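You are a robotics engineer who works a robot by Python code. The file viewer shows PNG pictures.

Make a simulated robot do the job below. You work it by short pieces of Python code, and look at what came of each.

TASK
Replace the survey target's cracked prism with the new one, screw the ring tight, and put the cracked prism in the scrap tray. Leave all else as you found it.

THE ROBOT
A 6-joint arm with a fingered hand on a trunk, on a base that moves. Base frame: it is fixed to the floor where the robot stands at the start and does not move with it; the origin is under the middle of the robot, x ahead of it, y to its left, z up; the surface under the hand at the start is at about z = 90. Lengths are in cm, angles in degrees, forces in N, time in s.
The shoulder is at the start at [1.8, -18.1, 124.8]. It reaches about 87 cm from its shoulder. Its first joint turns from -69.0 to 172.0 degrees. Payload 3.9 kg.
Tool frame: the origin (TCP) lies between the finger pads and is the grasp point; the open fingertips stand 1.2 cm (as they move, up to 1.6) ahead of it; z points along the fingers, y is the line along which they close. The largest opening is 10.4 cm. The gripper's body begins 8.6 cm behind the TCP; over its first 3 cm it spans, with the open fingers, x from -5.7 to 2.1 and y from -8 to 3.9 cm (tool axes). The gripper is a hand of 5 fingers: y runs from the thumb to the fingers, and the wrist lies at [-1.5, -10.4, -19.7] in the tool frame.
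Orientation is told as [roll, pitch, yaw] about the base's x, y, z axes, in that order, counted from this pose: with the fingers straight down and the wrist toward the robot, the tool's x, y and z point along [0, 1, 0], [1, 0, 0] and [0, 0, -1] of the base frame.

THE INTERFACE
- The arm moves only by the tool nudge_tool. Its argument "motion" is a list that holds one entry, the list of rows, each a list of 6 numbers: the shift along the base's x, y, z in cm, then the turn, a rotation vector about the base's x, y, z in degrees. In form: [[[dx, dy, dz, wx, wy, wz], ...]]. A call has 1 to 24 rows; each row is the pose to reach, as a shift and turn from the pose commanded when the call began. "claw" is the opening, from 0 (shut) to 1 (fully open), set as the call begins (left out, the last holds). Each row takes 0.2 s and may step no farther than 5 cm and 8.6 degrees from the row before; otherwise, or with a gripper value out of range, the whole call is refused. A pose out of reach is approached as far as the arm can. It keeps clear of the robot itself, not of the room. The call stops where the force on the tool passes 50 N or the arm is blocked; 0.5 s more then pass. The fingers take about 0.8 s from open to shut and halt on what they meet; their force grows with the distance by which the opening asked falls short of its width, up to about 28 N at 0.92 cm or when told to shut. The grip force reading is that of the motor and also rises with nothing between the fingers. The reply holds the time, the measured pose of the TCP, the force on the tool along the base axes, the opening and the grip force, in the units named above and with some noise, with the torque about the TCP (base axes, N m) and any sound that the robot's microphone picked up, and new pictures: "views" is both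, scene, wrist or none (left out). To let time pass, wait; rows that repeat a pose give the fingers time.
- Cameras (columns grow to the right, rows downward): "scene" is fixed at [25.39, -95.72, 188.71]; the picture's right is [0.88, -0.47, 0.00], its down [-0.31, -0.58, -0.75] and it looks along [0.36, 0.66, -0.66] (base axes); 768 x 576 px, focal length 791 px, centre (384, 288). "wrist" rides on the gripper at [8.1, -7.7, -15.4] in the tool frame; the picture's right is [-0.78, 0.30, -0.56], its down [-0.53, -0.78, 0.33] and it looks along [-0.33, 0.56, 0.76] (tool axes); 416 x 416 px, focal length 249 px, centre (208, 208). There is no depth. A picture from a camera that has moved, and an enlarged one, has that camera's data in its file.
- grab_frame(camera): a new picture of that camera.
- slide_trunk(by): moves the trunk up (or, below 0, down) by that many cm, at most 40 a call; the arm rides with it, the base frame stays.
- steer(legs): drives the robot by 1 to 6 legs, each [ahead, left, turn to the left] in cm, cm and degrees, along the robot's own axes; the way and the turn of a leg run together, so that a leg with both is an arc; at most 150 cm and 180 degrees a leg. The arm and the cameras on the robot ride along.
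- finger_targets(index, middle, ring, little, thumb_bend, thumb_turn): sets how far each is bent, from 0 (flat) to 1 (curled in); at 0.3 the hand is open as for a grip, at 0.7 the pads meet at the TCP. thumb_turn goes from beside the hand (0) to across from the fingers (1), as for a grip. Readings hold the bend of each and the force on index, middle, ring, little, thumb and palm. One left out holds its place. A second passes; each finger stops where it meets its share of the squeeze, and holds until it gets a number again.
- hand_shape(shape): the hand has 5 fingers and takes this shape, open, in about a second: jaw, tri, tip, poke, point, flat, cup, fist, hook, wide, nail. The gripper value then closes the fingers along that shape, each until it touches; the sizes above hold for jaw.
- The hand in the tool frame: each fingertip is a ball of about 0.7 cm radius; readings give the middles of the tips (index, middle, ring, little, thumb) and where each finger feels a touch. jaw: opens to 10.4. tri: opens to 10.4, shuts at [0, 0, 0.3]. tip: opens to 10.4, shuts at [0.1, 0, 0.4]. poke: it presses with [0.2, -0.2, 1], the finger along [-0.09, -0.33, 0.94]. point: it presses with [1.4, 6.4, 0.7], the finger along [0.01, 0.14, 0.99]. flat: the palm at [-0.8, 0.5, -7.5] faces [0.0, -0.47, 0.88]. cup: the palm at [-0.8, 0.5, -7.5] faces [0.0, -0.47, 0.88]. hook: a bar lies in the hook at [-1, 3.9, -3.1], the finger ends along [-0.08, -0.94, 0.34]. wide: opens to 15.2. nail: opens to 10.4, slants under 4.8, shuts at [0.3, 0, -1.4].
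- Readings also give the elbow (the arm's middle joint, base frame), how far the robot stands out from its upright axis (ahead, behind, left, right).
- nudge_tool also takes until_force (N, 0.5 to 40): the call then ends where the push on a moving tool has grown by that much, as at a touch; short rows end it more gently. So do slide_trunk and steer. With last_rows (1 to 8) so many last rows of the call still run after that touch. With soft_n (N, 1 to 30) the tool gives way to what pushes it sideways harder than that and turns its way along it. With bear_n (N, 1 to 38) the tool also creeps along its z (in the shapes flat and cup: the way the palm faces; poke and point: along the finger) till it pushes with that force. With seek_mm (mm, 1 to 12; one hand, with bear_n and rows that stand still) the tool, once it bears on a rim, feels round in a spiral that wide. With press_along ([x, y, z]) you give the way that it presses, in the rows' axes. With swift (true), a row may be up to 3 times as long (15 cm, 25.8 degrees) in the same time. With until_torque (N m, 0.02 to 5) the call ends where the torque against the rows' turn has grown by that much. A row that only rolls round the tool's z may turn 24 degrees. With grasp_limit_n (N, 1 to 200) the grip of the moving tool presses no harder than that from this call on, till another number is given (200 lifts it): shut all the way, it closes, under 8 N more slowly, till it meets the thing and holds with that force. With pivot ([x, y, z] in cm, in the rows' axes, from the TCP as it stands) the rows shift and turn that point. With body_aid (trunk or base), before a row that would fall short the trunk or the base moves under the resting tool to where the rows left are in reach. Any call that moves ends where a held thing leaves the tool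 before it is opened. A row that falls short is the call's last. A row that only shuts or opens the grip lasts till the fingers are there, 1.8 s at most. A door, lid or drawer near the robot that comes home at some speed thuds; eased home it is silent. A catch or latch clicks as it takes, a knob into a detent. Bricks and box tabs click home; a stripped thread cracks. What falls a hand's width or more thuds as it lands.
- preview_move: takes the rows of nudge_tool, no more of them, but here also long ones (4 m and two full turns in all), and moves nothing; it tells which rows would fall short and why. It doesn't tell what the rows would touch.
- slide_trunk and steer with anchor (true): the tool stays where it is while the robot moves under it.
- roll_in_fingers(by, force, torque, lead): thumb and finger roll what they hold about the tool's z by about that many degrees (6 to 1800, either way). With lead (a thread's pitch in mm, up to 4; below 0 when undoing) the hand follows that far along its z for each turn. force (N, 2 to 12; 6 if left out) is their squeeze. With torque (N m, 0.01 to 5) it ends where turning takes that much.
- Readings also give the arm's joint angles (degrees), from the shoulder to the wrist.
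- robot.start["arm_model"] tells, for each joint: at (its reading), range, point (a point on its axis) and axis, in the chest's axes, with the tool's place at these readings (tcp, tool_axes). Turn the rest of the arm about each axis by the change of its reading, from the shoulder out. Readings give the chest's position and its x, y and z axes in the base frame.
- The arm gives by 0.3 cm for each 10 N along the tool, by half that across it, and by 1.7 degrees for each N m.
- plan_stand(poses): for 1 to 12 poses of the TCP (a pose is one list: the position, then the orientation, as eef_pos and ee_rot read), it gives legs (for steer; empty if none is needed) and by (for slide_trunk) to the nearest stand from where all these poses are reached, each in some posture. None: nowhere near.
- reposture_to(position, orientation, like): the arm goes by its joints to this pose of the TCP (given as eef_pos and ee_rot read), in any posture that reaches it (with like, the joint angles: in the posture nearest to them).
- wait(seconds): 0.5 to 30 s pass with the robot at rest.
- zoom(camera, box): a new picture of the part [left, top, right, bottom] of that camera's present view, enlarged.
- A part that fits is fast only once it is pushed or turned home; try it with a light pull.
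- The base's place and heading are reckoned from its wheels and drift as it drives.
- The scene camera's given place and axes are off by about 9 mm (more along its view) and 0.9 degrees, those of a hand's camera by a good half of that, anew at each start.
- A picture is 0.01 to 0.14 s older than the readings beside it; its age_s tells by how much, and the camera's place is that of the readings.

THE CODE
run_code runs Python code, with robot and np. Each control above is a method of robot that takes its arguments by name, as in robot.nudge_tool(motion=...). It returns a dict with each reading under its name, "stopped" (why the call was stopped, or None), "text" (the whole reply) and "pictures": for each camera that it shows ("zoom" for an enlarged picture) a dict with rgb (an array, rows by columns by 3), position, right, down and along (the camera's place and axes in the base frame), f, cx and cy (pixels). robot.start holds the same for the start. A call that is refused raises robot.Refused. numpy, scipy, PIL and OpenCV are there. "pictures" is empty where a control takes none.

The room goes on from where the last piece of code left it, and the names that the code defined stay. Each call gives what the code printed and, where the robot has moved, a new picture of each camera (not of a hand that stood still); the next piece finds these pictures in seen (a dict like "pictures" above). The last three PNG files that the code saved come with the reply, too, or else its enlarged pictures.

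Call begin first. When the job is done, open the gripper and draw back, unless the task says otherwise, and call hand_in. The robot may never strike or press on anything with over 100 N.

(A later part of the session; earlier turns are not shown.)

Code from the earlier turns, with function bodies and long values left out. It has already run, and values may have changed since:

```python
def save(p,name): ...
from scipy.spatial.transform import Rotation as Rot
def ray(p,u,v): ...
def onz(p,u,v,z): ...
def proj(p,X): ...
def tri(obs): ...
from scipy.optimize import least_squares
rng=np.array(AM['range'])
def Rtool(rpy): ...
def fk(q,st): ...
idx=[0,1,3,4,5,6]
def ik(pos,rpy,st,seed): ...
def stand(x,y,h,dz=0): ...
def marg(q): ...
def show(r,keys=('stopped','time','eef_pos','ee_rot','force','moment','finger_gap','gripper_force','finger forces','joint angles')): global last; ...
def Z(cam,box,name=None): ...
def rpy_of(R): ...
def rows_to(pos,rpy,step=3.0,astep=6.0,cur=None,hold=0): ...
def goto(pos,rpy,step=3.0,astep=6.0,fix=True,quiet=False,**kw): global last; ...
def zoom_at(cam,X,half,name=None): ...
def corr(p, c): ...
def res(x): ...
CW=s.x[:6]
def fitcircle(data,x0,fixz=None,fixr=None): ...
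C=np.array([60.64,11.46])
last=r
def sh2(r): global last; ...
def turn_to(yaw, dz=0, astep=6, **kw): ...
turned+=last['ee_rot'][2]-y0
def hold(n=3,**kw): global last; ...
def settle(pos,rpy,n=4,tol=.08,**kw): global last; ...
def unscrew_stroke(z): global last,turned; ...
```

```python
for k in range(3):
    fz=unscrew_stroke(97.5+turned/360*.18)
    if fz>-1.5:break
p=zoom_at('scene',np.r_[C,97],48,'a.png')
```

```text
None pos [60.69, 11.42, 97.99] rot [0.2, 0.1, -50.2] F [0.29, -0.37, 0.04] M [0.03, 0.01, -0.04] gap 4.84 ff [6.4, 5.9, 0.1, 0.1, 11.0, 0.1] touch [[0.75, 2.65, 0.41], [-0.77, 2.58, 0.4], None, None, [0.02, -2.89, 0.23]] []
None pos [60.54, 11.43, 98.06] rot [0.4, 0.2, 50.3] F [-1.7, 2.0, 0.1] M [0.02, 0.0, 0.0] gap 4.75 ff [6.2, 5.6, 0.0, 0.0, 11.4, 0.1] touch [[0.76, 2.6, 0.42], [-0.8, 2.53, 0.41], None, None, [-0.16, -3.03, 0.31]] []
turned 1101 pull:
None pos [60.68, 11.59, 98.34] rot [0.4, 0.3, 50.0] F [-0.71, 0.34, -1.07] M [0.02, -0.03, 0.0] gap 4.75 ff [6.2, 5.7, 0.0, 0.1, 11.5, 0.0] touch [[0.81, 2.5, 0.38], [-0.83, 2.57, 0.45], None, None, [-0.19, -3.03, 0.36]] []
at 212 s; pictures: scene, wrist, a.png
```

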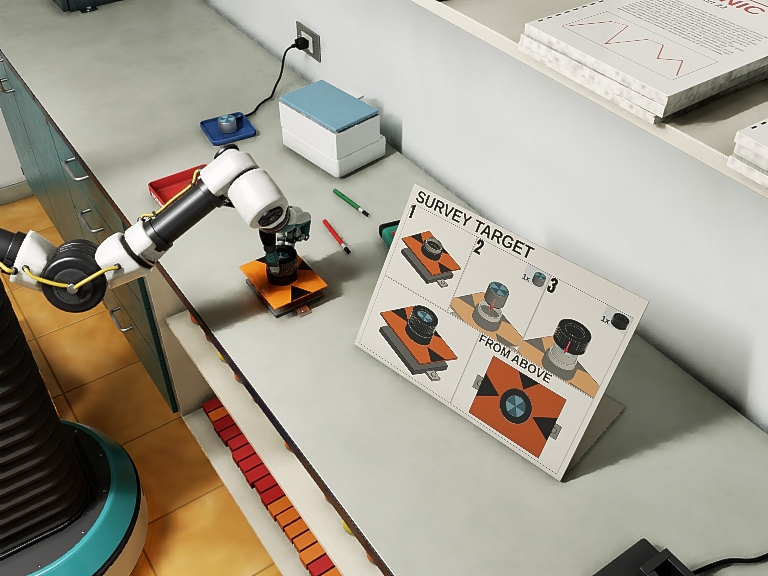

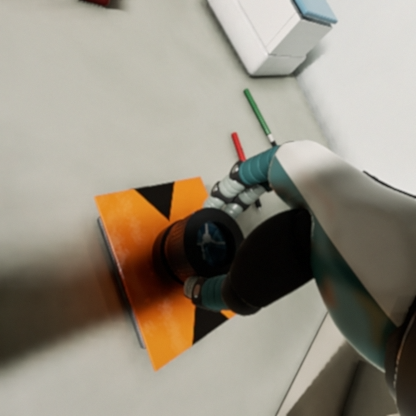

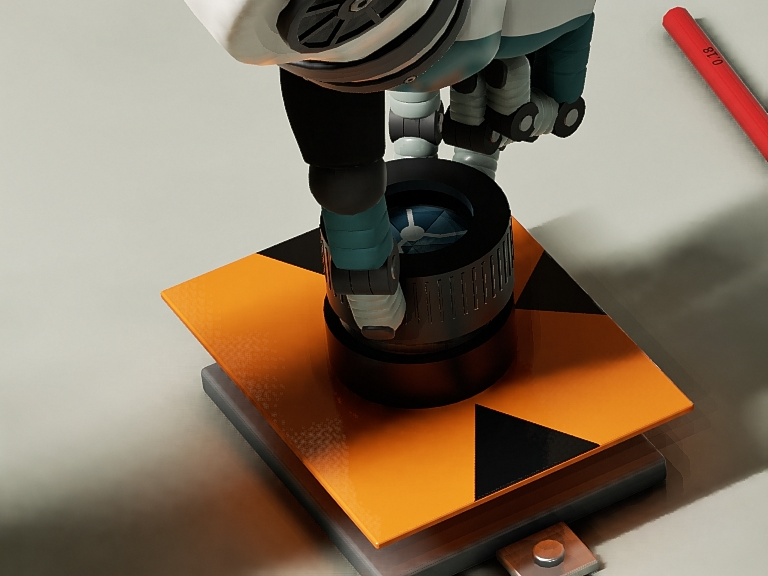

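```python
r=robot.nudge_tool(motion=[[[0,0,.3*k,0,0,0] for k in range(1,16)]],until_force=6);sh2(r)
p=zoom_at('scene',np.r_[C,99],48,'a.png')
p=zoom_at('wrist',np.r_[C,100],90,'b.png')
```

```text
None pos [60.6, 11.48, 102.98] rot [0.4, 0.3, 50.0] F [-0.4, -0.9, -0.3] M [0.01, -0.02, 0.01] gap 4.81 ff [6.0, 5.3, 0.1, 0.0, 11.1, 0.0] touch [[0.81, 2.45, 0.39], [-0.79, 2.64, 0.42], None, None, [0.03, -3.0, 0.31]] []
at 216 s; pictures: scene, wrist, a.png, b.png
```

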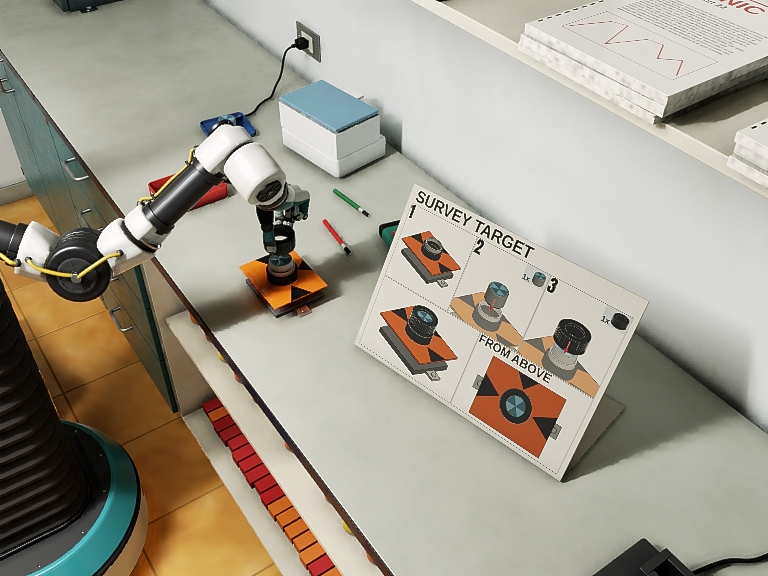

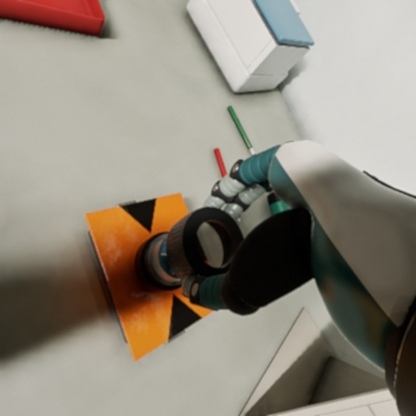

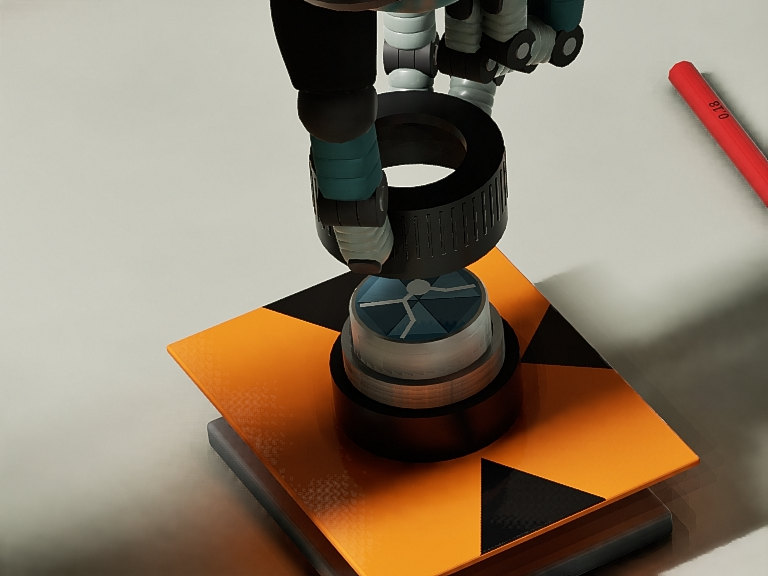

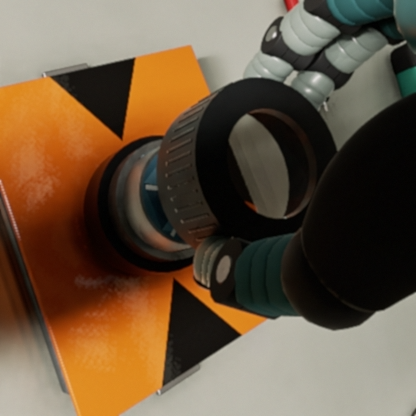

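```python
RP=np.array([61,29.])
goto(np.r_[RP,103],[0,0,30],step=2)
goto(np.r_[RP,93.2],[0,0,30],step=1.5,until_force=5)
r=robot.nudge_tool(motion=[[[0,0,-.12*k,0,0,0] for k in range(1,21)]],until_force=3);sh2(r)
sh2(hold(4))
p=zoom_at('scene',np.r_[RP,92],48,'a.png')
```

```text
stopped=None | time=219.0 | eef_pos=[61.16, 29.11, 102.97] | ee_rot=[0.1, 0.1, 30.1] | force=[0.8, -0.5, -1.0] | moment=[-0.02, -0.04, 0.01] | finger_gap=4.81 | gripper_force=12.3 | finger forces=[6.2, 5.9, 0.1, 0.0, 11.7, 0.0] | joint angles=[49.5, 2.2, 0.0, 87.6, 16.3, -100.2, -16.6]
stopped=None | time=224.0 | eef_pos=[61.02, 28.98, 93.03] | ee_rot=[0.1, 0.0, 30.1] | force=[-1.5, 0.3, 0.1] | moment=[-0.01, -0.01, 0.0] | finger_gap=4.81 | gripper_force=12.1 | finger forces=[5.8, 5.9, 0.1, 0.0, 11.0, 0.1] | joint angles=[40.2, 2.3, 0.0, 84.0, 16.2, -87.8, -19.8]
stopped in row 12: the force on the tool changed by as much as was asked; the commanded pose now lies on the row's line, as far along as the tool got pos [61.07, 28.85, 92.06] rot [0.2, 0.1, 30.1] F [-0.5, 0.2, 0.9] M [0.02, -0.01, -0.01] gap 4.78 ff [6.0, 6.3, 0.0, 0.1, 11.9, 0.0] touch [[0.69, 2.53, 0.32], [-0.8, 2.61, 0.31], None, None, [-0.08, -2.88, 0.37]] []
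None pos [61.07, 28.85, 92.06] rot [0.1, 0.0, 30.1] F [-0.14, -0.05, 0.45] M [0.04, 0.0, -0.05] gap 4.78 ff [6.2, 6.4, 0.1, 0.0, 11.7, 0.0] touch [[0.72, 2.59, 0.43], [-0.81, 2.58, 0.38], None, None, [-0.15, -2.84, 0.28]] []
at 228 s; pictures: scene, wrist, a.png
```

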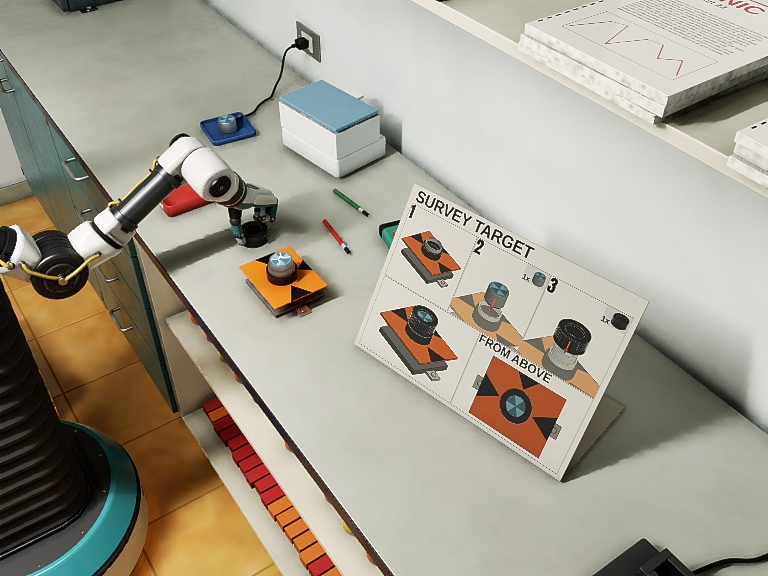

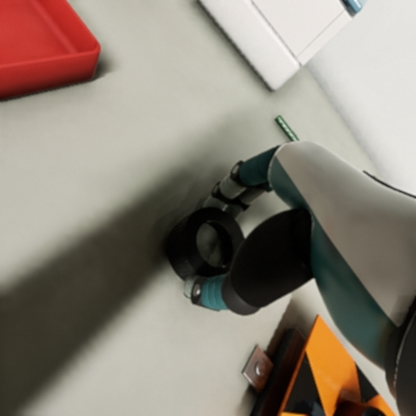

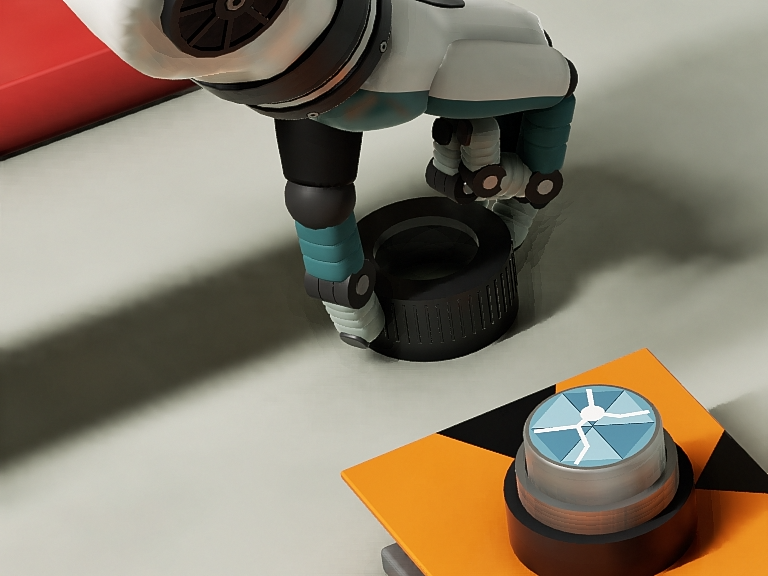

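```python
ring_rest=dict(pos=np.array(last['eef_pos']),rot=last['ee_rot'])
hold(3,claw=.75)
goto(np.r_[RP,103],[0,0,30],step=1.5,fix=False)
goto(np.r_[C+[-3,-2],103],[0,0,0]);last=robot.wait(seconds=.5)
PA=zoom_at('wrist',np.r_[C,97],50,'a.png')
goto(np.r_[C,102],[0,0,0]);settle(np.r_[C,102],[0,0,0]);show(last)
PB=zoom_at('wrist',np.r_[C,97],50,'b.png')
SA=Z('scene',[225,220,345,310],'c.png')
```

```text
stopped=None | time=231.5 | eef_pos=[61.02, 28.84, 102.93] | ee_rot=[-0.2, -0.2, 29.6] | force=[-0.9, 0.1, 0.0] | moment=[0.02, 0.01, -0.03] | finger_gap=8.0 | gripper_force=0.0 | finger forces=[0.1, 0.0, 0.0, 0.2, 0.1, 0.0] | joint angles=[49.0, 2.3, 0.0, 88.5, 15.9, -100.2, -16.4]
stopped=None | time=233.9 | eef_pos=[57.56, 9.58, 103.08] | ee_rot=[-0.3, -0.1, -0.1] | force=[-0.4, -0.8, 0.1] | moment=[0.05, 0.02, -0.03] | finger_gap=8.0 | gripper_force=0.0 | finger forces=[0.1, 0.1, 0.0, 0.0, 0.1, 0.0] | joint angles=[39.1, 27.7, 0.0, 98.0, 23.4, -97.6, 8.3]
stopped=None | time=235.8 | eef_pos=[60.68, 11.48, 101.94] | ee_rot=[-0.2, 0.0, -0.1] | force=[0.2, -0.8, 0.6] | moment=[0.04, -0.01, 0.01] | finger_gap=8.0 | gripper_force=0.0 | finger forces=[0.0, 0.0, 0.1, 0.0, 0.0, 0.0] | joint angles=[43.5, 21.5, 0.0, 89.7, 17.1, -94.4, 4.8]
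stopped=None | time=235.8 | eef_pos=[60.68, 11.48, 101.94] | ee_rot=[-0.2, 0.0, -0.1] | force=[0.2, -0.8, 0.6] | moment=[0.04, -0.01, 0.01] | finger_gap=8.0 | gripper_force=0.0 | finger forces=[0.0, 0.0, 0.1, 0.0, 0.0, 0.0] | joint angles=[43.5, 21.5, 0.0, 89.7, 17.1, -94.4, 4.8]
at 236 s; pictures: scene, wrist, a.png, b.png, c.png
```

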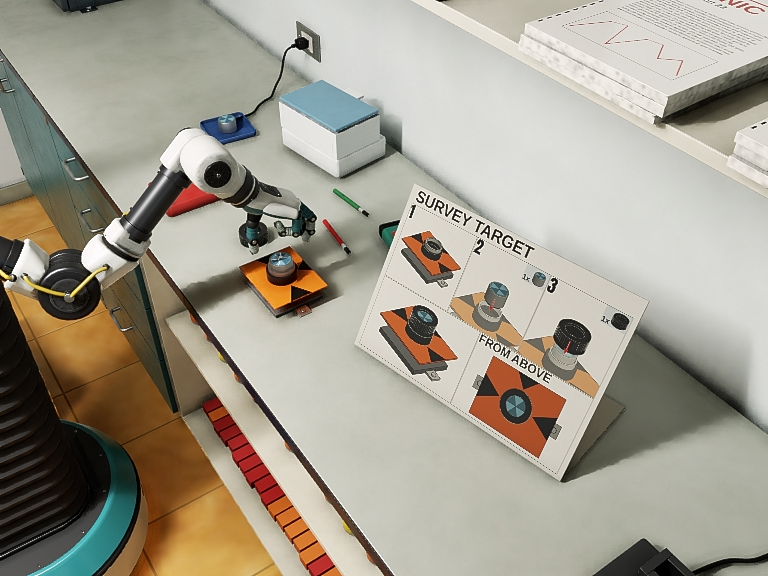

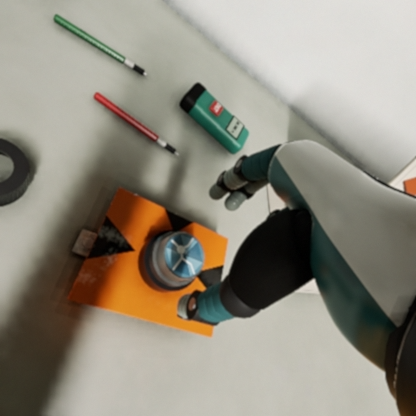

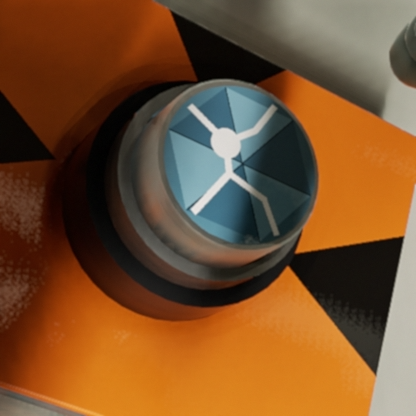

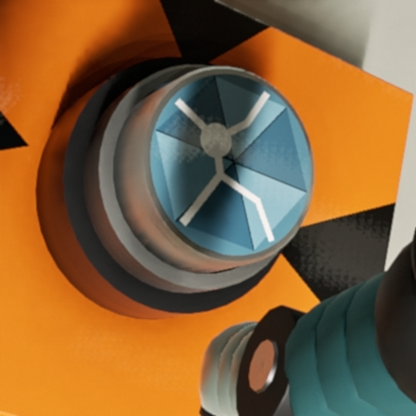

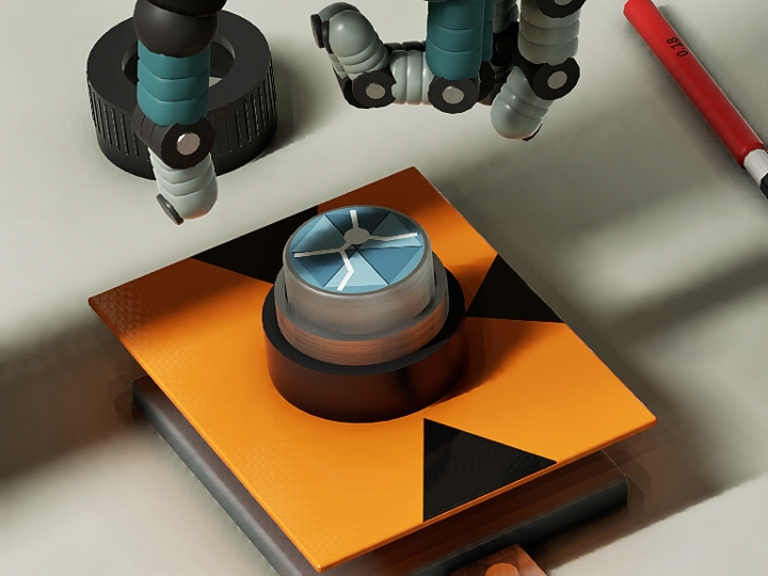

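```python
print(onz(corr(PA,CW),239,162,97.9),onz(corr(PB,CW),230,164,97.9))
print(fitcircle([(corr(PB,CW),[(145,155),(220,66),(314,170),(232,258)])],[60.6,11.5,97.9,2],fixz=97.85))
for z in [96.3,96.5,96.7]: print(fitcircle([(corr(PB,CW),[(100,165),(120,105),(125,245),(200,283)])],[60.6,11.5,97.9,2],fixz=z))
hold(2,claw=.62)
goto(np.r_[C,97.85],[0,0,0],step=1,until_force=4,fix=False);settle(np.r_[C,97.85],[0,0,0]);show(last)
sh2(hold(4,claw=0,grasp_limit_n=7))
old_grip=dict(last)
G_old=Z('wrist',[160,195,260,295],'b.png')
SG_old=Z('scene',[225,220,345,310],'c.png')
```

```text
[60.66350374 11.4420742  97.9       ] [60.56290492 11.6492977  97.9       ]
(array([60.717, 11.596, 97.85 ,  2.013]), np.float64(0.006))
(array([60.704, 11.585, 96.3  ,  2.359]), np.float64(0.007))
(array([60.626, 11.66 , 96.5  ,  2.336]), np.float64(0.007))
(array([60.549, 11.735, 96.7  ,  2.313]), np.float64(0.007))
stopped=None | time=239.4 | eef_pos=[60.55, 11.59, 97.8] | ee_rot=[0.3, -0.1, -0.1] | force=[0.7, -0.5, 0.5] | moment=[0.0, -0.01, 0.01] | finger_gap=6.52 | gripper_force=0.1 | finger forces=[0.0, 0.0, 0.0, 0.0, 0.1, 0.0] | joint angles=[39.1, 21.2, 0.0, 88.5, 17.2, -88.9, 5.1]
stopped=None | time=242.3 | eef_pos=[60.6, 11.52, 97.94] | ee_rot=[-0.1, -0.1, -0.1] | force=[-0.5, 0.6, -0.8] | moment=[0.0, 0.01, 0.0] | finger_gap=6.52 | gripper_force=0.0 | finger forces=[0.0, 0.0, 0.1, 0.0, 0.1, 0.0] | joint angles=[39.1, 21.0, 0.0, 88.7, 16.7, -89.1, 4.8]
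None pos [60.6, 11.5, 97.95] rot [-0.1, -0.1, -0.1] F [0.09, 0.01, -0.01] M [-0.03, -0.02, 0.01] gap 3.47 ff [3.5, 3.6, 0.0, 0.0, 7.0, 0.1] touch [[0.69, 1.83, 0.43], [-0.66, 1.77, 0.41], None, None, [-0.01, -2.21, 0.33]] []
at 245 s; pictures: scene, wrist, b.png, c.png
```

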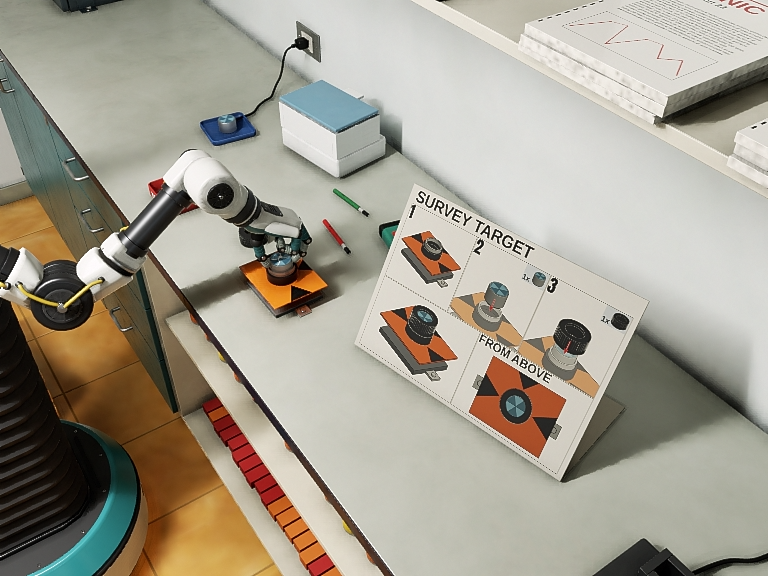

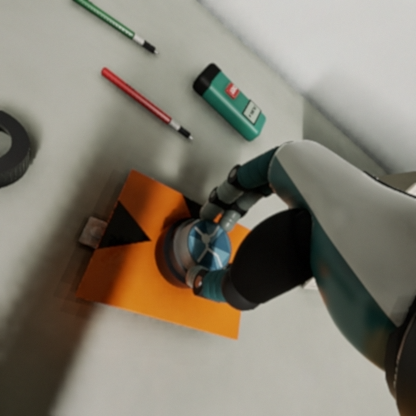

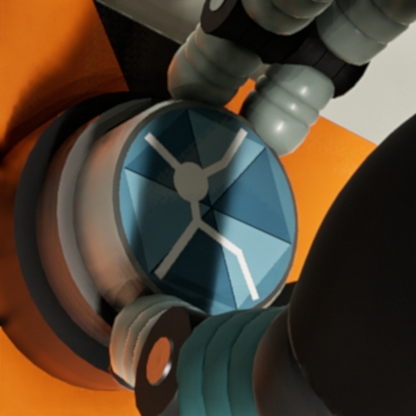

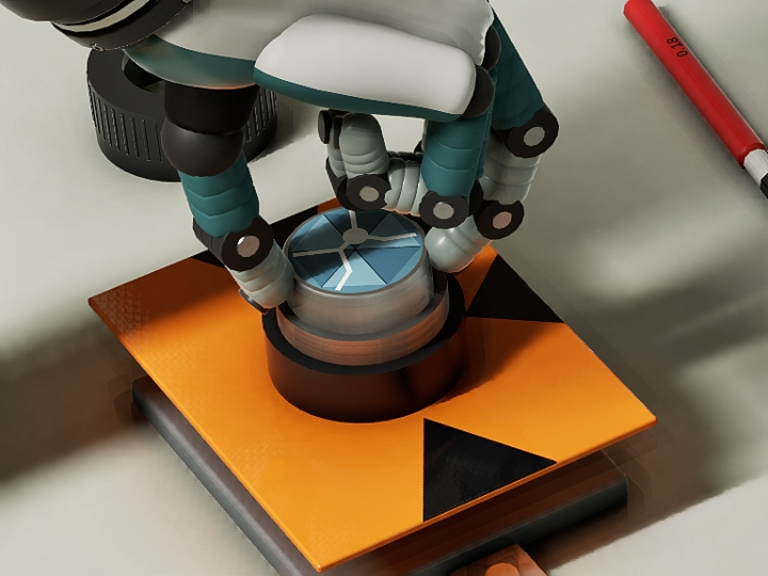

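```python
r=robot.nudge_tool(motion=[[[0,0,.2*k,0,0,0] for k in range(1,21)]],until_force=5);sh2(r)
sh2(hold(4))
p=Z('wrist',[140,195,260,315],'b.png')
p=Z('scene',[225,210,345,300],'c.png')
```

```text
None pos [60.65, 11.41, 101.97] rot [-0.1, -0.2, -0.1] F [0.5, 0.6, -1.0] M [-0.03, 0.04, 0.02] gap 3.45 ff [3.5, 3.5, 0.0, 0.0, 6.9, 0.0] touch [[0.69, 1.81, 0.43], [-0.74, 1.73, 0.49], None, None, [-0.04, -2.2, 0.33]] []
None pos [60.64, 11.41, 101.92] rot [-0.1, -0.1, -0.1] F [-0.06, 0.2, -0.82] M [0.02, 0.01, -0.01] gap 3.45 ff [3.5, 3.5, 0.0, 0.0, 6.9, 0.0] touch [[0.74, 1.79, 0.38], [-0.7, 1.82, 0.44], None, None, [0.01, -2.13, 0.36]] []
at 250 s; pictures: scene, wrist, b.png, c.png
```

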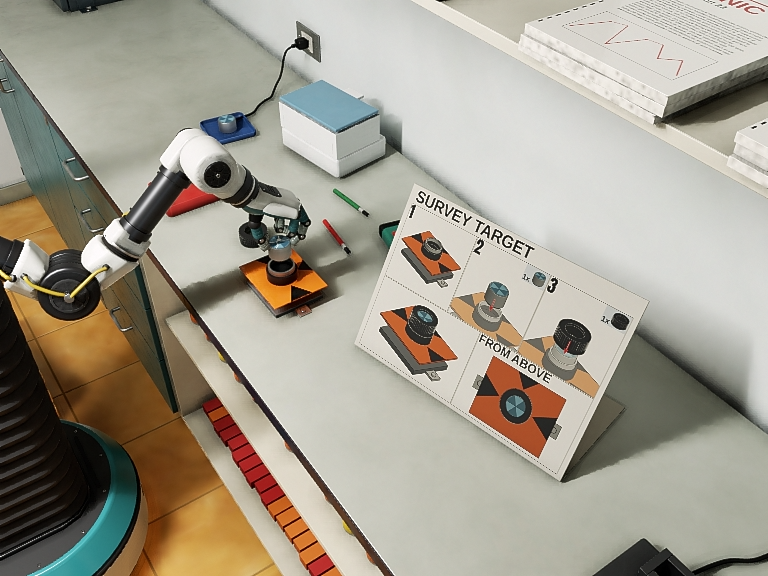

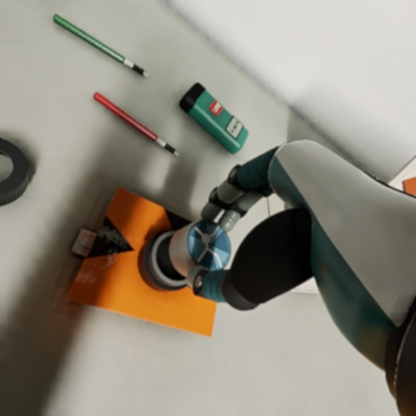

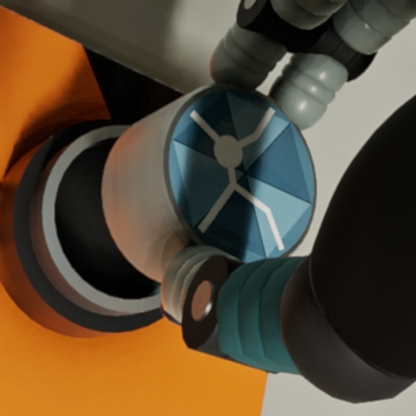

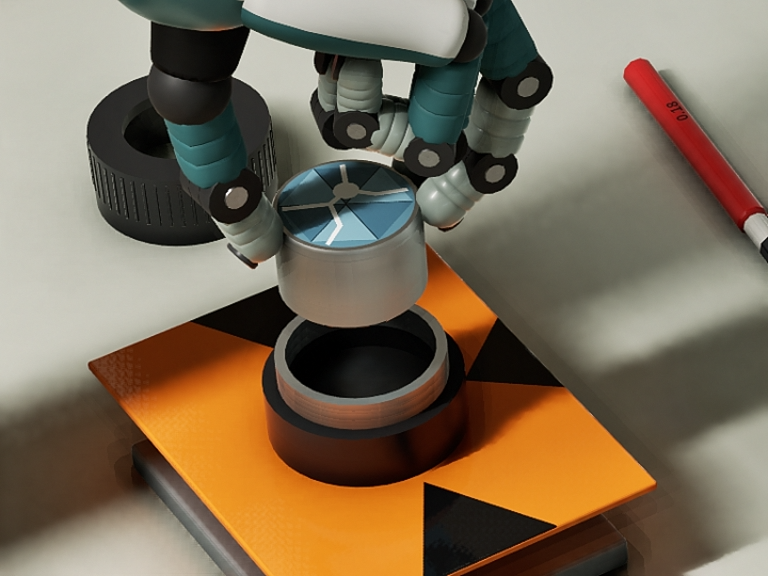

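```python
OP=np.array([55,38.])
print(ik(np.r_[OP,93],[0,0,35],last,last['joint angles']))
goto(np.r_[OP,102],[0,0,35],step=2,fix=False)
goto(np.r_[OP,94.2],[0,0,35],step=1.5,until_force=5)
r=robot.nudge_tool(motion=[[[0,0,-.12*k,0,0,0] for k in range(1,21)]],until_force=2.5);sh2(r)
sh2(hold(4))
p=zoom_at('scene',np.r_[OP,92],48,'a.png')
```

```text
(array([ 33., -13.,   0.,  95.,   4., -93., -24.]), np.float64(0.0))
stopped=None | time=253.2 | eef_pos=[54.99, 37.99, 102.02] | ee_rot=[-0.2, 0.0, 35.2] | force=[-0.1, -0.4, -1.0] | moment=[-0.01, -0.03, -0.01] | finger_gap=3.45 | gripper_force=7.0 | finger forces=[3.6, 3.5, 0.0, 0.1, 6.7, 0.1] | joint angles=[42.5, -13.6, 0.0, 98.8, 3.1, -105.5, -21.1]
stopped=None | time=257.5 | eef_pos=[55.07, 38.02, 94.15] | ee_rot=[0.0, 0.1, 35.1] | force=[0.0, -0.6, -0.5] | moment=[-0.02, 0.0, 0.03] | finger_gap=3.39 | gripper_force=7.4 | finger forces=[3.2, 3.5, 0.0, 0.0, 6.4, 0.0] | joint angles=[34.4, -12.6, 0.0, 95.8, 4.0, -95.0, -23.3]
stopped in row 11: the force on the tool changed by as much as was asked; the commanded pose now lies on the row's line, as far along as the tool got pos [55.23, 38.06, 93.23] rot [0.0, 0.2, 35.1] F [0.4, -0.2, 0.2] M [0.0, -0.02, 0.0] gap 3.31 ff [3.4, 3.9, 0.0, 0.0, 7.4, 0.0] touch [[0.72, 1.78, 0.38], [-0.69, 1.82, 0.39], None, None, [-0.03, -2.26, 0.36]] []
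None pos [55.11, 38.08, 93.17] rot [0.0, 0.1, 35.1] F [-0.09, 0.11, -0.06] M [-0.01, 0.01, 0.03] gap 3.31 ff [3.2, 3.9, 0.0, 0.1, 7.4, 0.1] touch [[0.84, 1.8, 0.34], [-0.72, 1.84, 0.33], None, None, [-0.02, -2.35, 0.36]] []
at 261 s; pictures: scene, wrist, a.png
```

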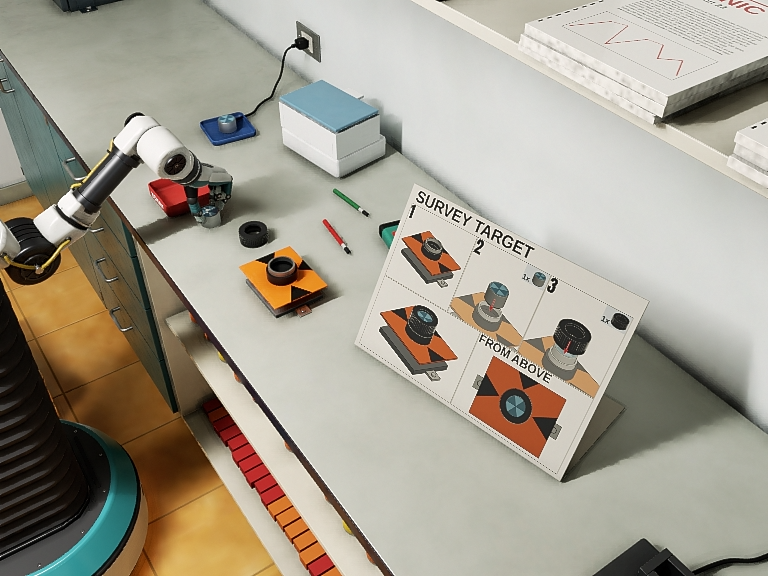

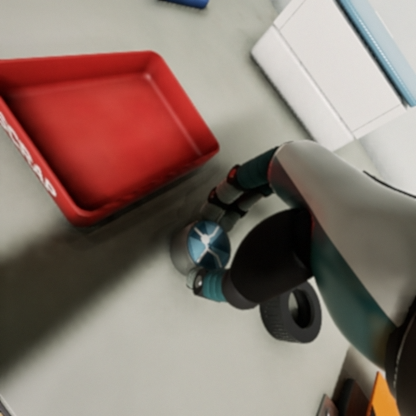

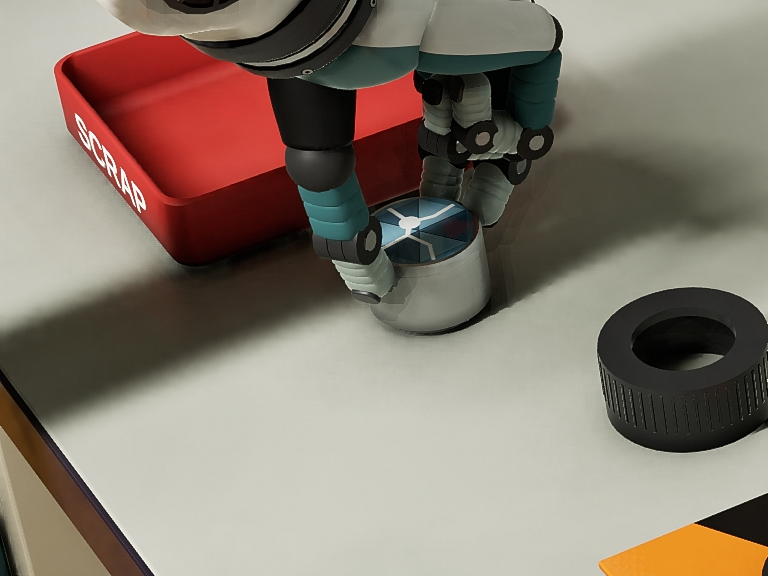

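```python
hold(3,claw=.6)
old_rest=dict(pos=np.array(last['eef_pos']),rot=last['ee_rot'])
goto(np.r_[OP,104],[0,0,35],step=1.5,fix=False)
goto(np.array([56,28,110]),[0,0,15],fix=False)
p=zoom_at('scene',np.r_[OP,92],48,'a.png')
h=np.radians(6.6)
for a,l in [(4,40),(6,40),(6,45)]:
    x=-2.72+a*np.cos(h)-l*np.sin(h);y=42.16+a*np.sin(h)+l*np.cos(h)
    for yaw in (0,15,30): print(a,l,yaw,ik(np.array([71,72,93.3]),[0,0,yaw],stand(x,y,6.6),[50,10,0,60,0,-80,0]))
```

```text
stopped=None | time=264.7 | eef_pos=[54.86, 37.9, 104.05] | ee_rot=[0.0, 0.1, 35.1] | force=[-0.7, 0.6, -0.6] | moment=[0.0, -0.03, -0.03] | finger_gap=6.47 | gripper_force=0.2 | finger forces=[0.0, 0.0, 0.0, 0.0, 0.1, 0.0] | joint angles=[44.8, -13.3, 0.0, 99.3, 3.6, -108.4, -20.1]
stopped=None | time=266.1 | eef_pos=[56.09, 28.1, 110.11] | ee_rot=[0.3, -0.4, 15.3] | force=[1.6, 0.1, 0.4] | moment=[0.01, 0.03, -0.01] | finger_gap=6.47 | gripper_force=0.2 | finger forces=[0.0, 0.0, 0.0, 0.1, 0.1, 0.0] | joint angles=[50.6, -1.4, 0.0, 102.5, 4.3, -114.1, -4.7]
4 40 0 (array([ 60.,  -5.,   0.,  42., -10., -64.,  11.]), np.float64(0.0))
4 40 15 (array([ 61.,  -2.,   0.,  42.,   3., -65.,  -7.]), np.float64(0.0))
4 40 30 (array([ 66.,   0.,   0.,  35.,  16., -65., -26.]), np.float64(0.0))
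6 40 0 (array([ 54.,  -5.,   0.,  53., -10., -69.,  10.]), np.float64(0.0))
6 40 15 (array([ 55.,  -2.,   0.,  53.,   3., -70.,  -7.]), np.float64(0.0))
6 40 30 (array([ 58.,   0.,   0.,  49.,  15., -72., -24.]), np.float64(0.0))
6 45 0 (array([ 55.,  -0.,   0.,  53.,  -4., -69.,   7.]), np.float64(0.0))
6 45 15 (array([ 56.,   3.,   0.,  52.,   8., -70., -10.]), np.float64(0.0))
6 45 30 (array([ 60.,   6.,   0.,  46.,  20., -72., -28.]), np.float64(0.0))
at 266 s; pictures: scene, wrist, a.png
```

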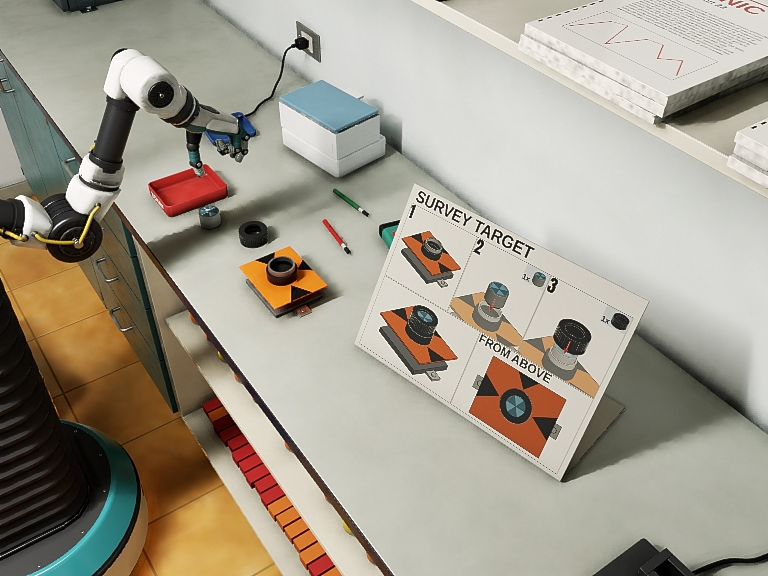

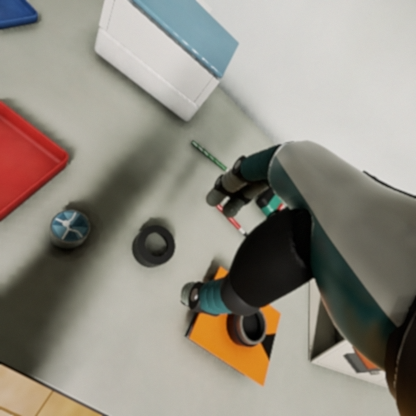

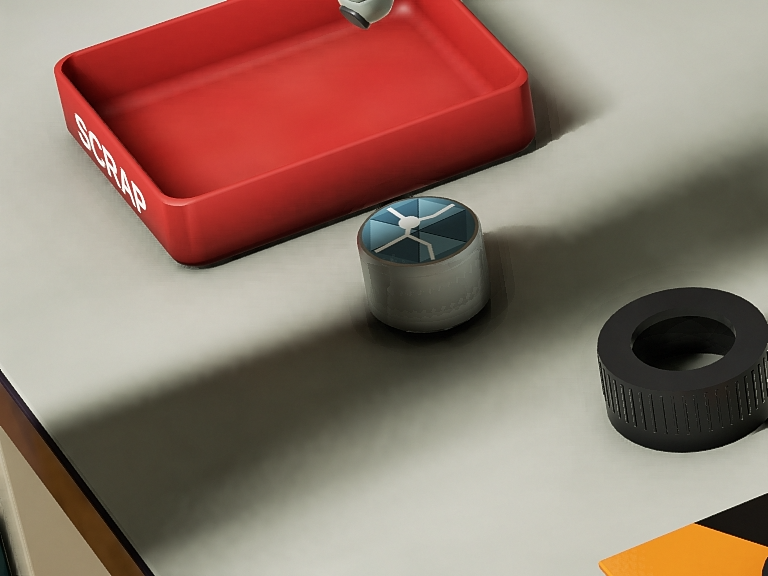

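```python
r=robot.steer(legs=[[0,42,0],[5,0,0]]);show(r);print(r['robot x, y, heading'])
NP=np.array([71,72.])
goto(np.r_[NP+[-4,-3],102],[0,0,5]);last=robot.wait(seconds=.5)
N1=zoom_at('wrist',np.r_[NP,93.3],60,'a.png')
goto(np.r_[NP+[-1,-1],100],[0,0,35]);last=robot.wait(seconds=.5)
N2=zoom_at('wrist',np.r_[NP,93.3],60,'b.png')
```

```text
stopped=stopped in leg 1: the robot was blocked (the scanner: something stands in the base's way); the commanded pose is now the measured one | time=271.0 | eef_pos=[55.05, 37.35, 110.01] | ee_rot=[0.2, -0.4, 15.2] | force=[0.2, 0.2, -1.1] | moment=[0.0, -0.02, -0.01] | finger_gap=6.47 | gripper_force=0.1 | finger forces=[0.1, 0.0, 0.1, 0.0, 0.1, 0.0] | joint angles=[50.6, -1.4, 0.0, 102.5, 4.3, -114.1, -4.8]
[-3.84, 51.49, 6.6]
stopped=None | time=272.6 | eef_pos=[59.68, 50.33, 106.85] | ee_rot=[-0.1, -0.3, 11.2] | force=[0.5, -0.4, 0.1] | moment=[0.02, 0.0, 0.0] | finger_gap=6.47 | gripper_force=0.0 | finger forces=[0.1, 0.1, 0.0, 0.0, 0.0, 0.0] | joint angles=[53.9, -19.6, 0.0, 81.3, -16.3, -96.4, -0.4]
stopped=None | time=273.6 | eef_pos=[59.99, 50.52, 106.66] | ee_rot=[0.0, -0.3, 11.2] | force=[0.1, 0.5, -0.4] | moment=[0.01, -0.02, 0.01] | finger_gap=6.47 | gripper_force=0.1 | finger forces=[0.0, 0.1, 0.0, 0.0, 0.0, 0.0] | joint angles=[54.0, -19.9, 0.0, 80.6, -16.5, -95.8, -0.2]
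at 274 s; pictures: scene, wrist, a.png, b.png
```

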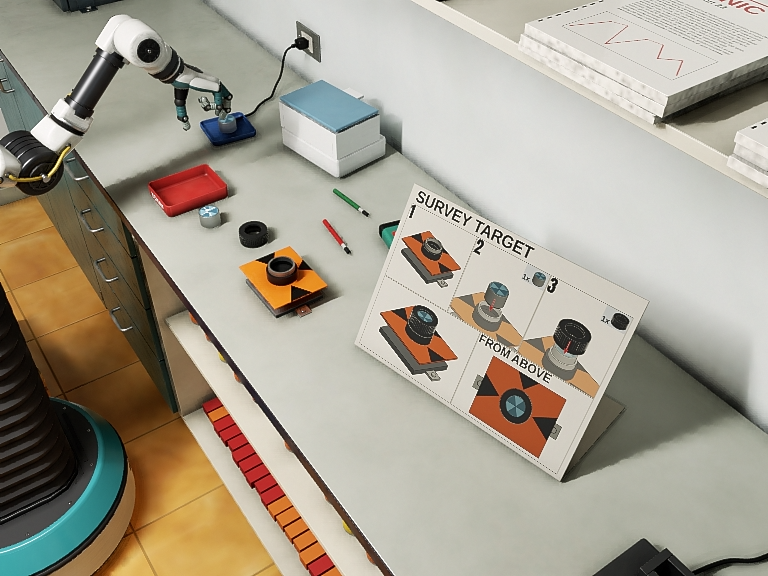

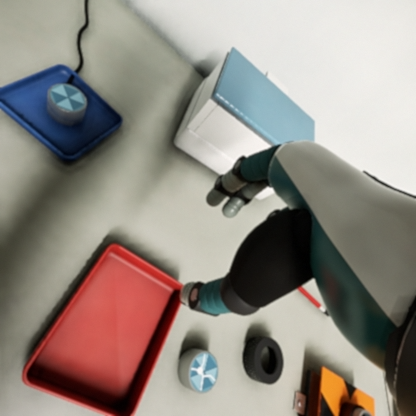

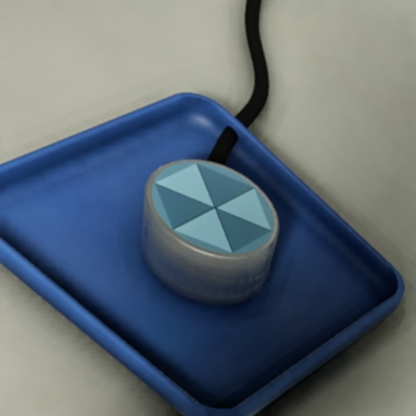

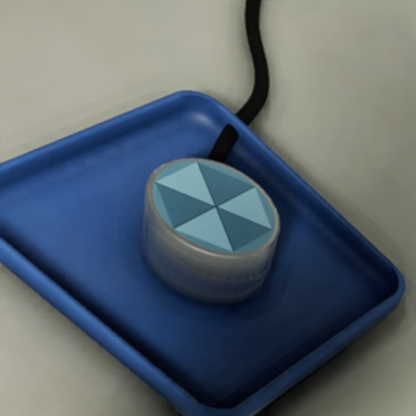

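```python
for pos in ([45,42,112],[50,45,115],[40,45,120],[45,50,125]):
  for o in ([0,0,90],[20,0,90],[0,-25,90],[-20,-25,90],[-25,-40,90],[-30,-30,70]):
    q,e=ik(np.array(pos),o,last,[50,0,0,90,20,-90,-40])
    if e<.1:
        R=Rtool(o);cam=np.array(pos)+R@[8.1,-7.7,-15.4]
        pp=dict(position=cam,right=R@[-.78,.3,-.56],down=R@[-.53,-.78,.33],along=R@[-.33,.56,.76],f=249,cx=208,cy=208)
        print(pos,o,q,proj(pp,[-5,95,10]).round(),proj(pp,[20,95,10]).round())
```

```text
[45, 42, 112] [0, -25, 90] [  43.   28.    0.  108.   96. -102.  -32.] [-67. 237.] [  4. 268.]
[45, 42, 112] [-20, -25, 90] [ 32.  34.   0. 125.  87. -85. -38.] [-261.  143.] [-129.  205.]
[45, 42, 112] [-25, -40, 90] [ 20.  46.   0. 126.  99. -57. -46.] [-672.  210.] [-346.  285.]
[45, 42, 112] [-30, -30, 70] [ 20.  22.   0. 142.  49. -80. -27.] [-1959.   -96.] [-593.  150.]
[50, 45, 115] [0, -25, 90] [  54.   18.    0.   96.   87. -108.  -34.] [-92. 241.] [-17. 272.]
[50, 45, 115] [-20, -25, 90] [ 44.  20.   0. 114.  77. -97. -39.] [-316.  139.] [-166.  206.]
[50, 45, 115] [-25, -40, 90] [ 34.  28.   0. 117.  87. -73. -43.] [-859.  212.] [-432.  295.]
[50, 45, 115] [-30, -30, 70] [ 33.   6.   0. 131.  41. -91. -35.] [-3340.  -222.] [-759.  156.]
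[40, 45, 120] [0, -25, 90] [  49.   27.    0.  119.  101. -102.  -14.] [-62. 261.] [  6. 289.]
[40, 45, 120] [-20, -25, 90] [ 42.  32.   0. 135.  88. -91. -20.] [-253.  179.] [-128.  232.]
[40, 45, 120] [-25, -40, 90] [ 27.  49.   0. 139.  93. -57. -25.] [-666.  273.] [-349.  327.]
[45, 50, 125] [0, -25, 90] [  62.   11.    0.  105.   87. -113.  -15.] [-92. 272.] [-19. 300.]
[45, 50, 125] [-20, -25, 90] [  56.    9.    0.  121.   72. -109.  -22.] [-320.  186.] [-173.  242.]
[45, 50, 125] [-25, -40, 90] [ 45.  17.   0. 128.  76. -86. -23.] [-903.  308.] [-459.  359.]
at 274 s; pictures: none, as the robot has not moved
```

```python
def campose(p,R): return dict(position=p+R@[8.1,-7.7,-15.4],right=R@[-.78,.3,-.56],down=R@[-.53,-.78,.33],along=R@[-.33,.56,.76],f=249,cx=208,cy=208)
qn=np.array(last['joint angles'])
def f(x):
    q=np.zeros(7);q[idx]=x;p,R,pts=fk(q,last);pp=campose(p,R)
    d=np.array([-2,100,10])-pp['position'];d/=np.linalg.norm(d)
    want=ray(pp,110,170)[1]
    return np.r_[(d-want)*100,(x-qn[idx])*.03,max(0,113-p[2]),max(0,pp['position'][0]-42)*.5,max(0,p[0]-60),max(0,103-pts[3][2])]
best=None
for seed in ([50,-10,110,0,-90,0],[60,-10,110,60,-100,-80],[60,-10,120,-40,-90,-60]):
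    s=least_squares(f,seed,bounds=(rng[idx,0]+6,rng[idx,1]-6))
    q=np.zeros(7);q[idx]=s.x;p,R,pts=fk(q,last);print(q.round(),p.round(),rpy_of(R).round(),campose(p,R)['position'].round(),s.cost)
    if best is None or s.cost<best[0]:best=(s.cost,q,p,rpy_of(R))
rows=rows_to(best[2],best[3]);print(len(rows));print(robot.preview_move(motion=[rows[:24]])['text'])
```

```text
[  99.  -17.    0.    8.   34. -109.  -49.] [ 51.  60. 113.] [21. 13. 92.] [ 50.  57. 132.] 12.813946462509573
[  39.   50.    0.  134.  115. -109.   -2.] [ 30.  35. 113.] [11.  2. 85.] [ 24.  28. 130.] 11.551466861467567
[  99.  -17.    0.    8.   34. -109.  -49.] [ 51.  60. 113.] [21. 13. 92.] [ 50.  57. 132.] 12.81394650280851
13
would fall short: row 4, 5, 6, 7, 8, 9, 10, 11, 12, 13 (row 4: joint 5 at its end (1 is at the shoulder); short by 2.3 cm and 5.0 degrees; another posture of the arm reaches the last pose; with body_aid the robot looks for a place from which the rows are in reach)
fingertips at the last pose, as now bent (base frame): [[28.8, 39.2, 112.5], [30.6, 39.0, 112.1], [33.0, 34.5, 117.8], [34.2, 34.3, 118.2], [29.1, 31.4, 112.6]]
at 274 s; pictures: scene, wrist
```

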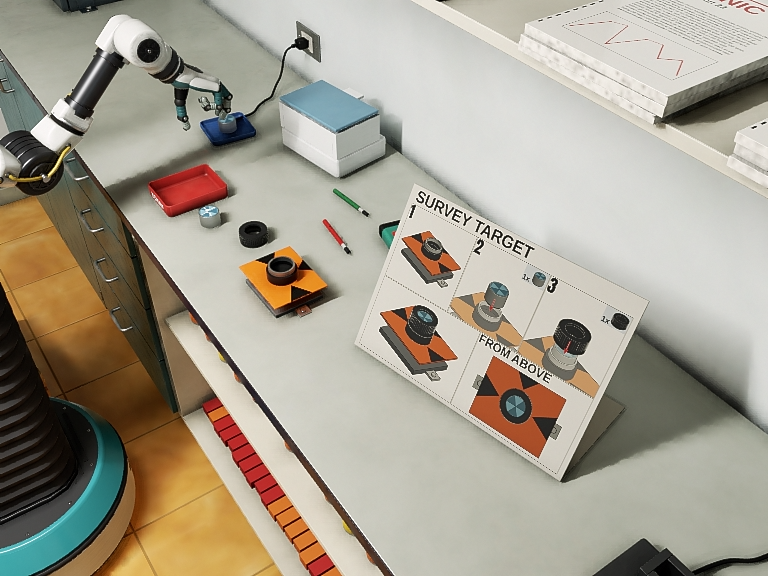

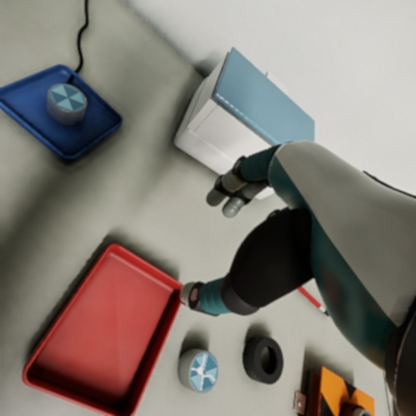

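```python
qb=best[1]
for s_ in np.linspace(0,1,6):
    p,R,pts=fk(qn+(qb-qn)*s_,last);print(p.round(),campose(p,R)['position'].round(),pts[3].round())
try:
    r=robot.reposture_to(position=best[2].round(2).tolist(),orientation=best[3].round(2).tolist(),like=qb.round(1).tolist());show(r)
except robot.Refused as ex: print(ex)
```

```text
[ 60.  51. 107.] [ 50.  57. 122.] [ 25.  48. 108.]
[ 60.  45. 108.] [ 49.  48. 123.] [ 26.  40. 105.]
[ 57.  41. 110.] [ 45.  40. 125.] [ 26.  32. 104.]
[ 51.  39. 113.] [ 39.  34. 127.] [ 24.  24. 104.]
[ 41.  38. 114.] [ 32.  31. 129.] [ 22.  16. 106.]
[ 30.  35. 113.] [ 24.  28. 130.] [ 18.  10. 110.]
stopped=None | time=278.2 | eef_pos=[29.48, 35.2, 112.74] | ee_rot=[11.3, 1.8, 85.4] | force=[-0.8, 0.2, -0.8] | moment=[-0.01, 0.01, -0.01] | finger_gap=6.47 | gripper_force=0.1 | finger forces=[0.1, 0.0, 0.1, 0.0, 0.0, 0.0] | joint angles=[39.1, 49.7, 0.0, 134.6, 115.4, -109.3, -1.1]
at 278 s; pictures: scene, wrist
```

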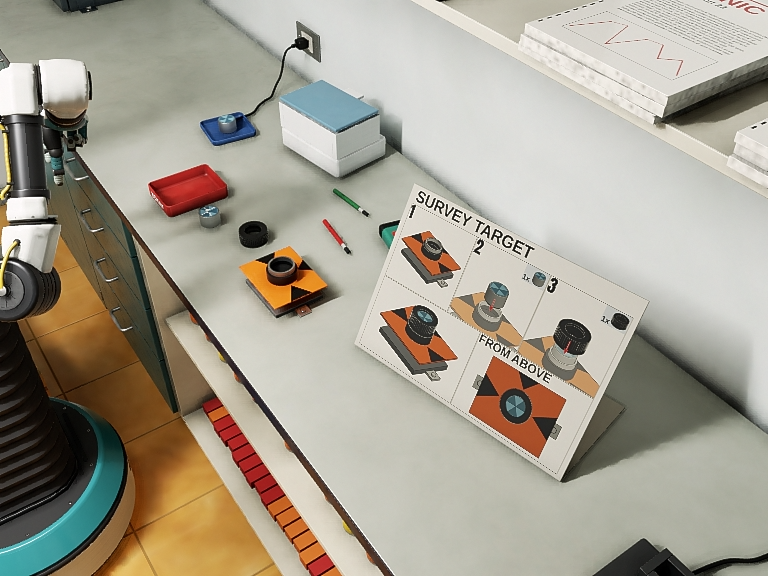

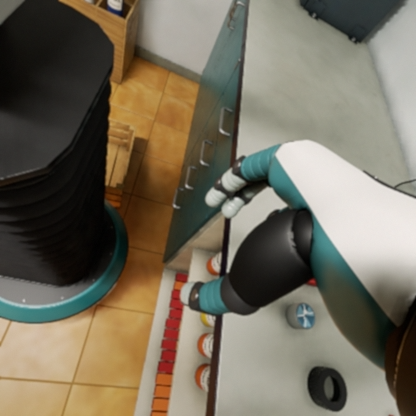

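```python
WF=corr(seen['wrist'],CW)
F1=Z('wrist',[70,100,200,230],'a.png')
F2=Z('scene',[0,290,200,440],'b.png')
for z in (0,12):
    print(z,[onz(WF,u,v,z).round() for u,v in [(131,127),(122,190),(120,206),(108,125)]])
print('cab',[onz(WF,u,v,0).round() for u,v in [(163,262),(199,82)]],'base',[onz(WF,u,v,20).round() for u,v in [(128,250),(110,205),(60,320)]])
```

```text
0 [array([ -6., 138.,   0.]), array([ 7., 94.,  0.]), array([10., 85.,  0.]), array([-18., 132.,   0.])]
12 [array([ -3., 128.,  12.]), array([ 8., 88., 12.]), array([11., 80., 12.]), array([-14., 122.,  12.])]
cab [array([42., 64.,  0.]), array([ 21., 210.,   0.])] base [array([23., 59., 20.]), array([ 8., 75., 20.]), array([11., 27., 20.])]
at 278 s; pictures: a.png, b.png
```

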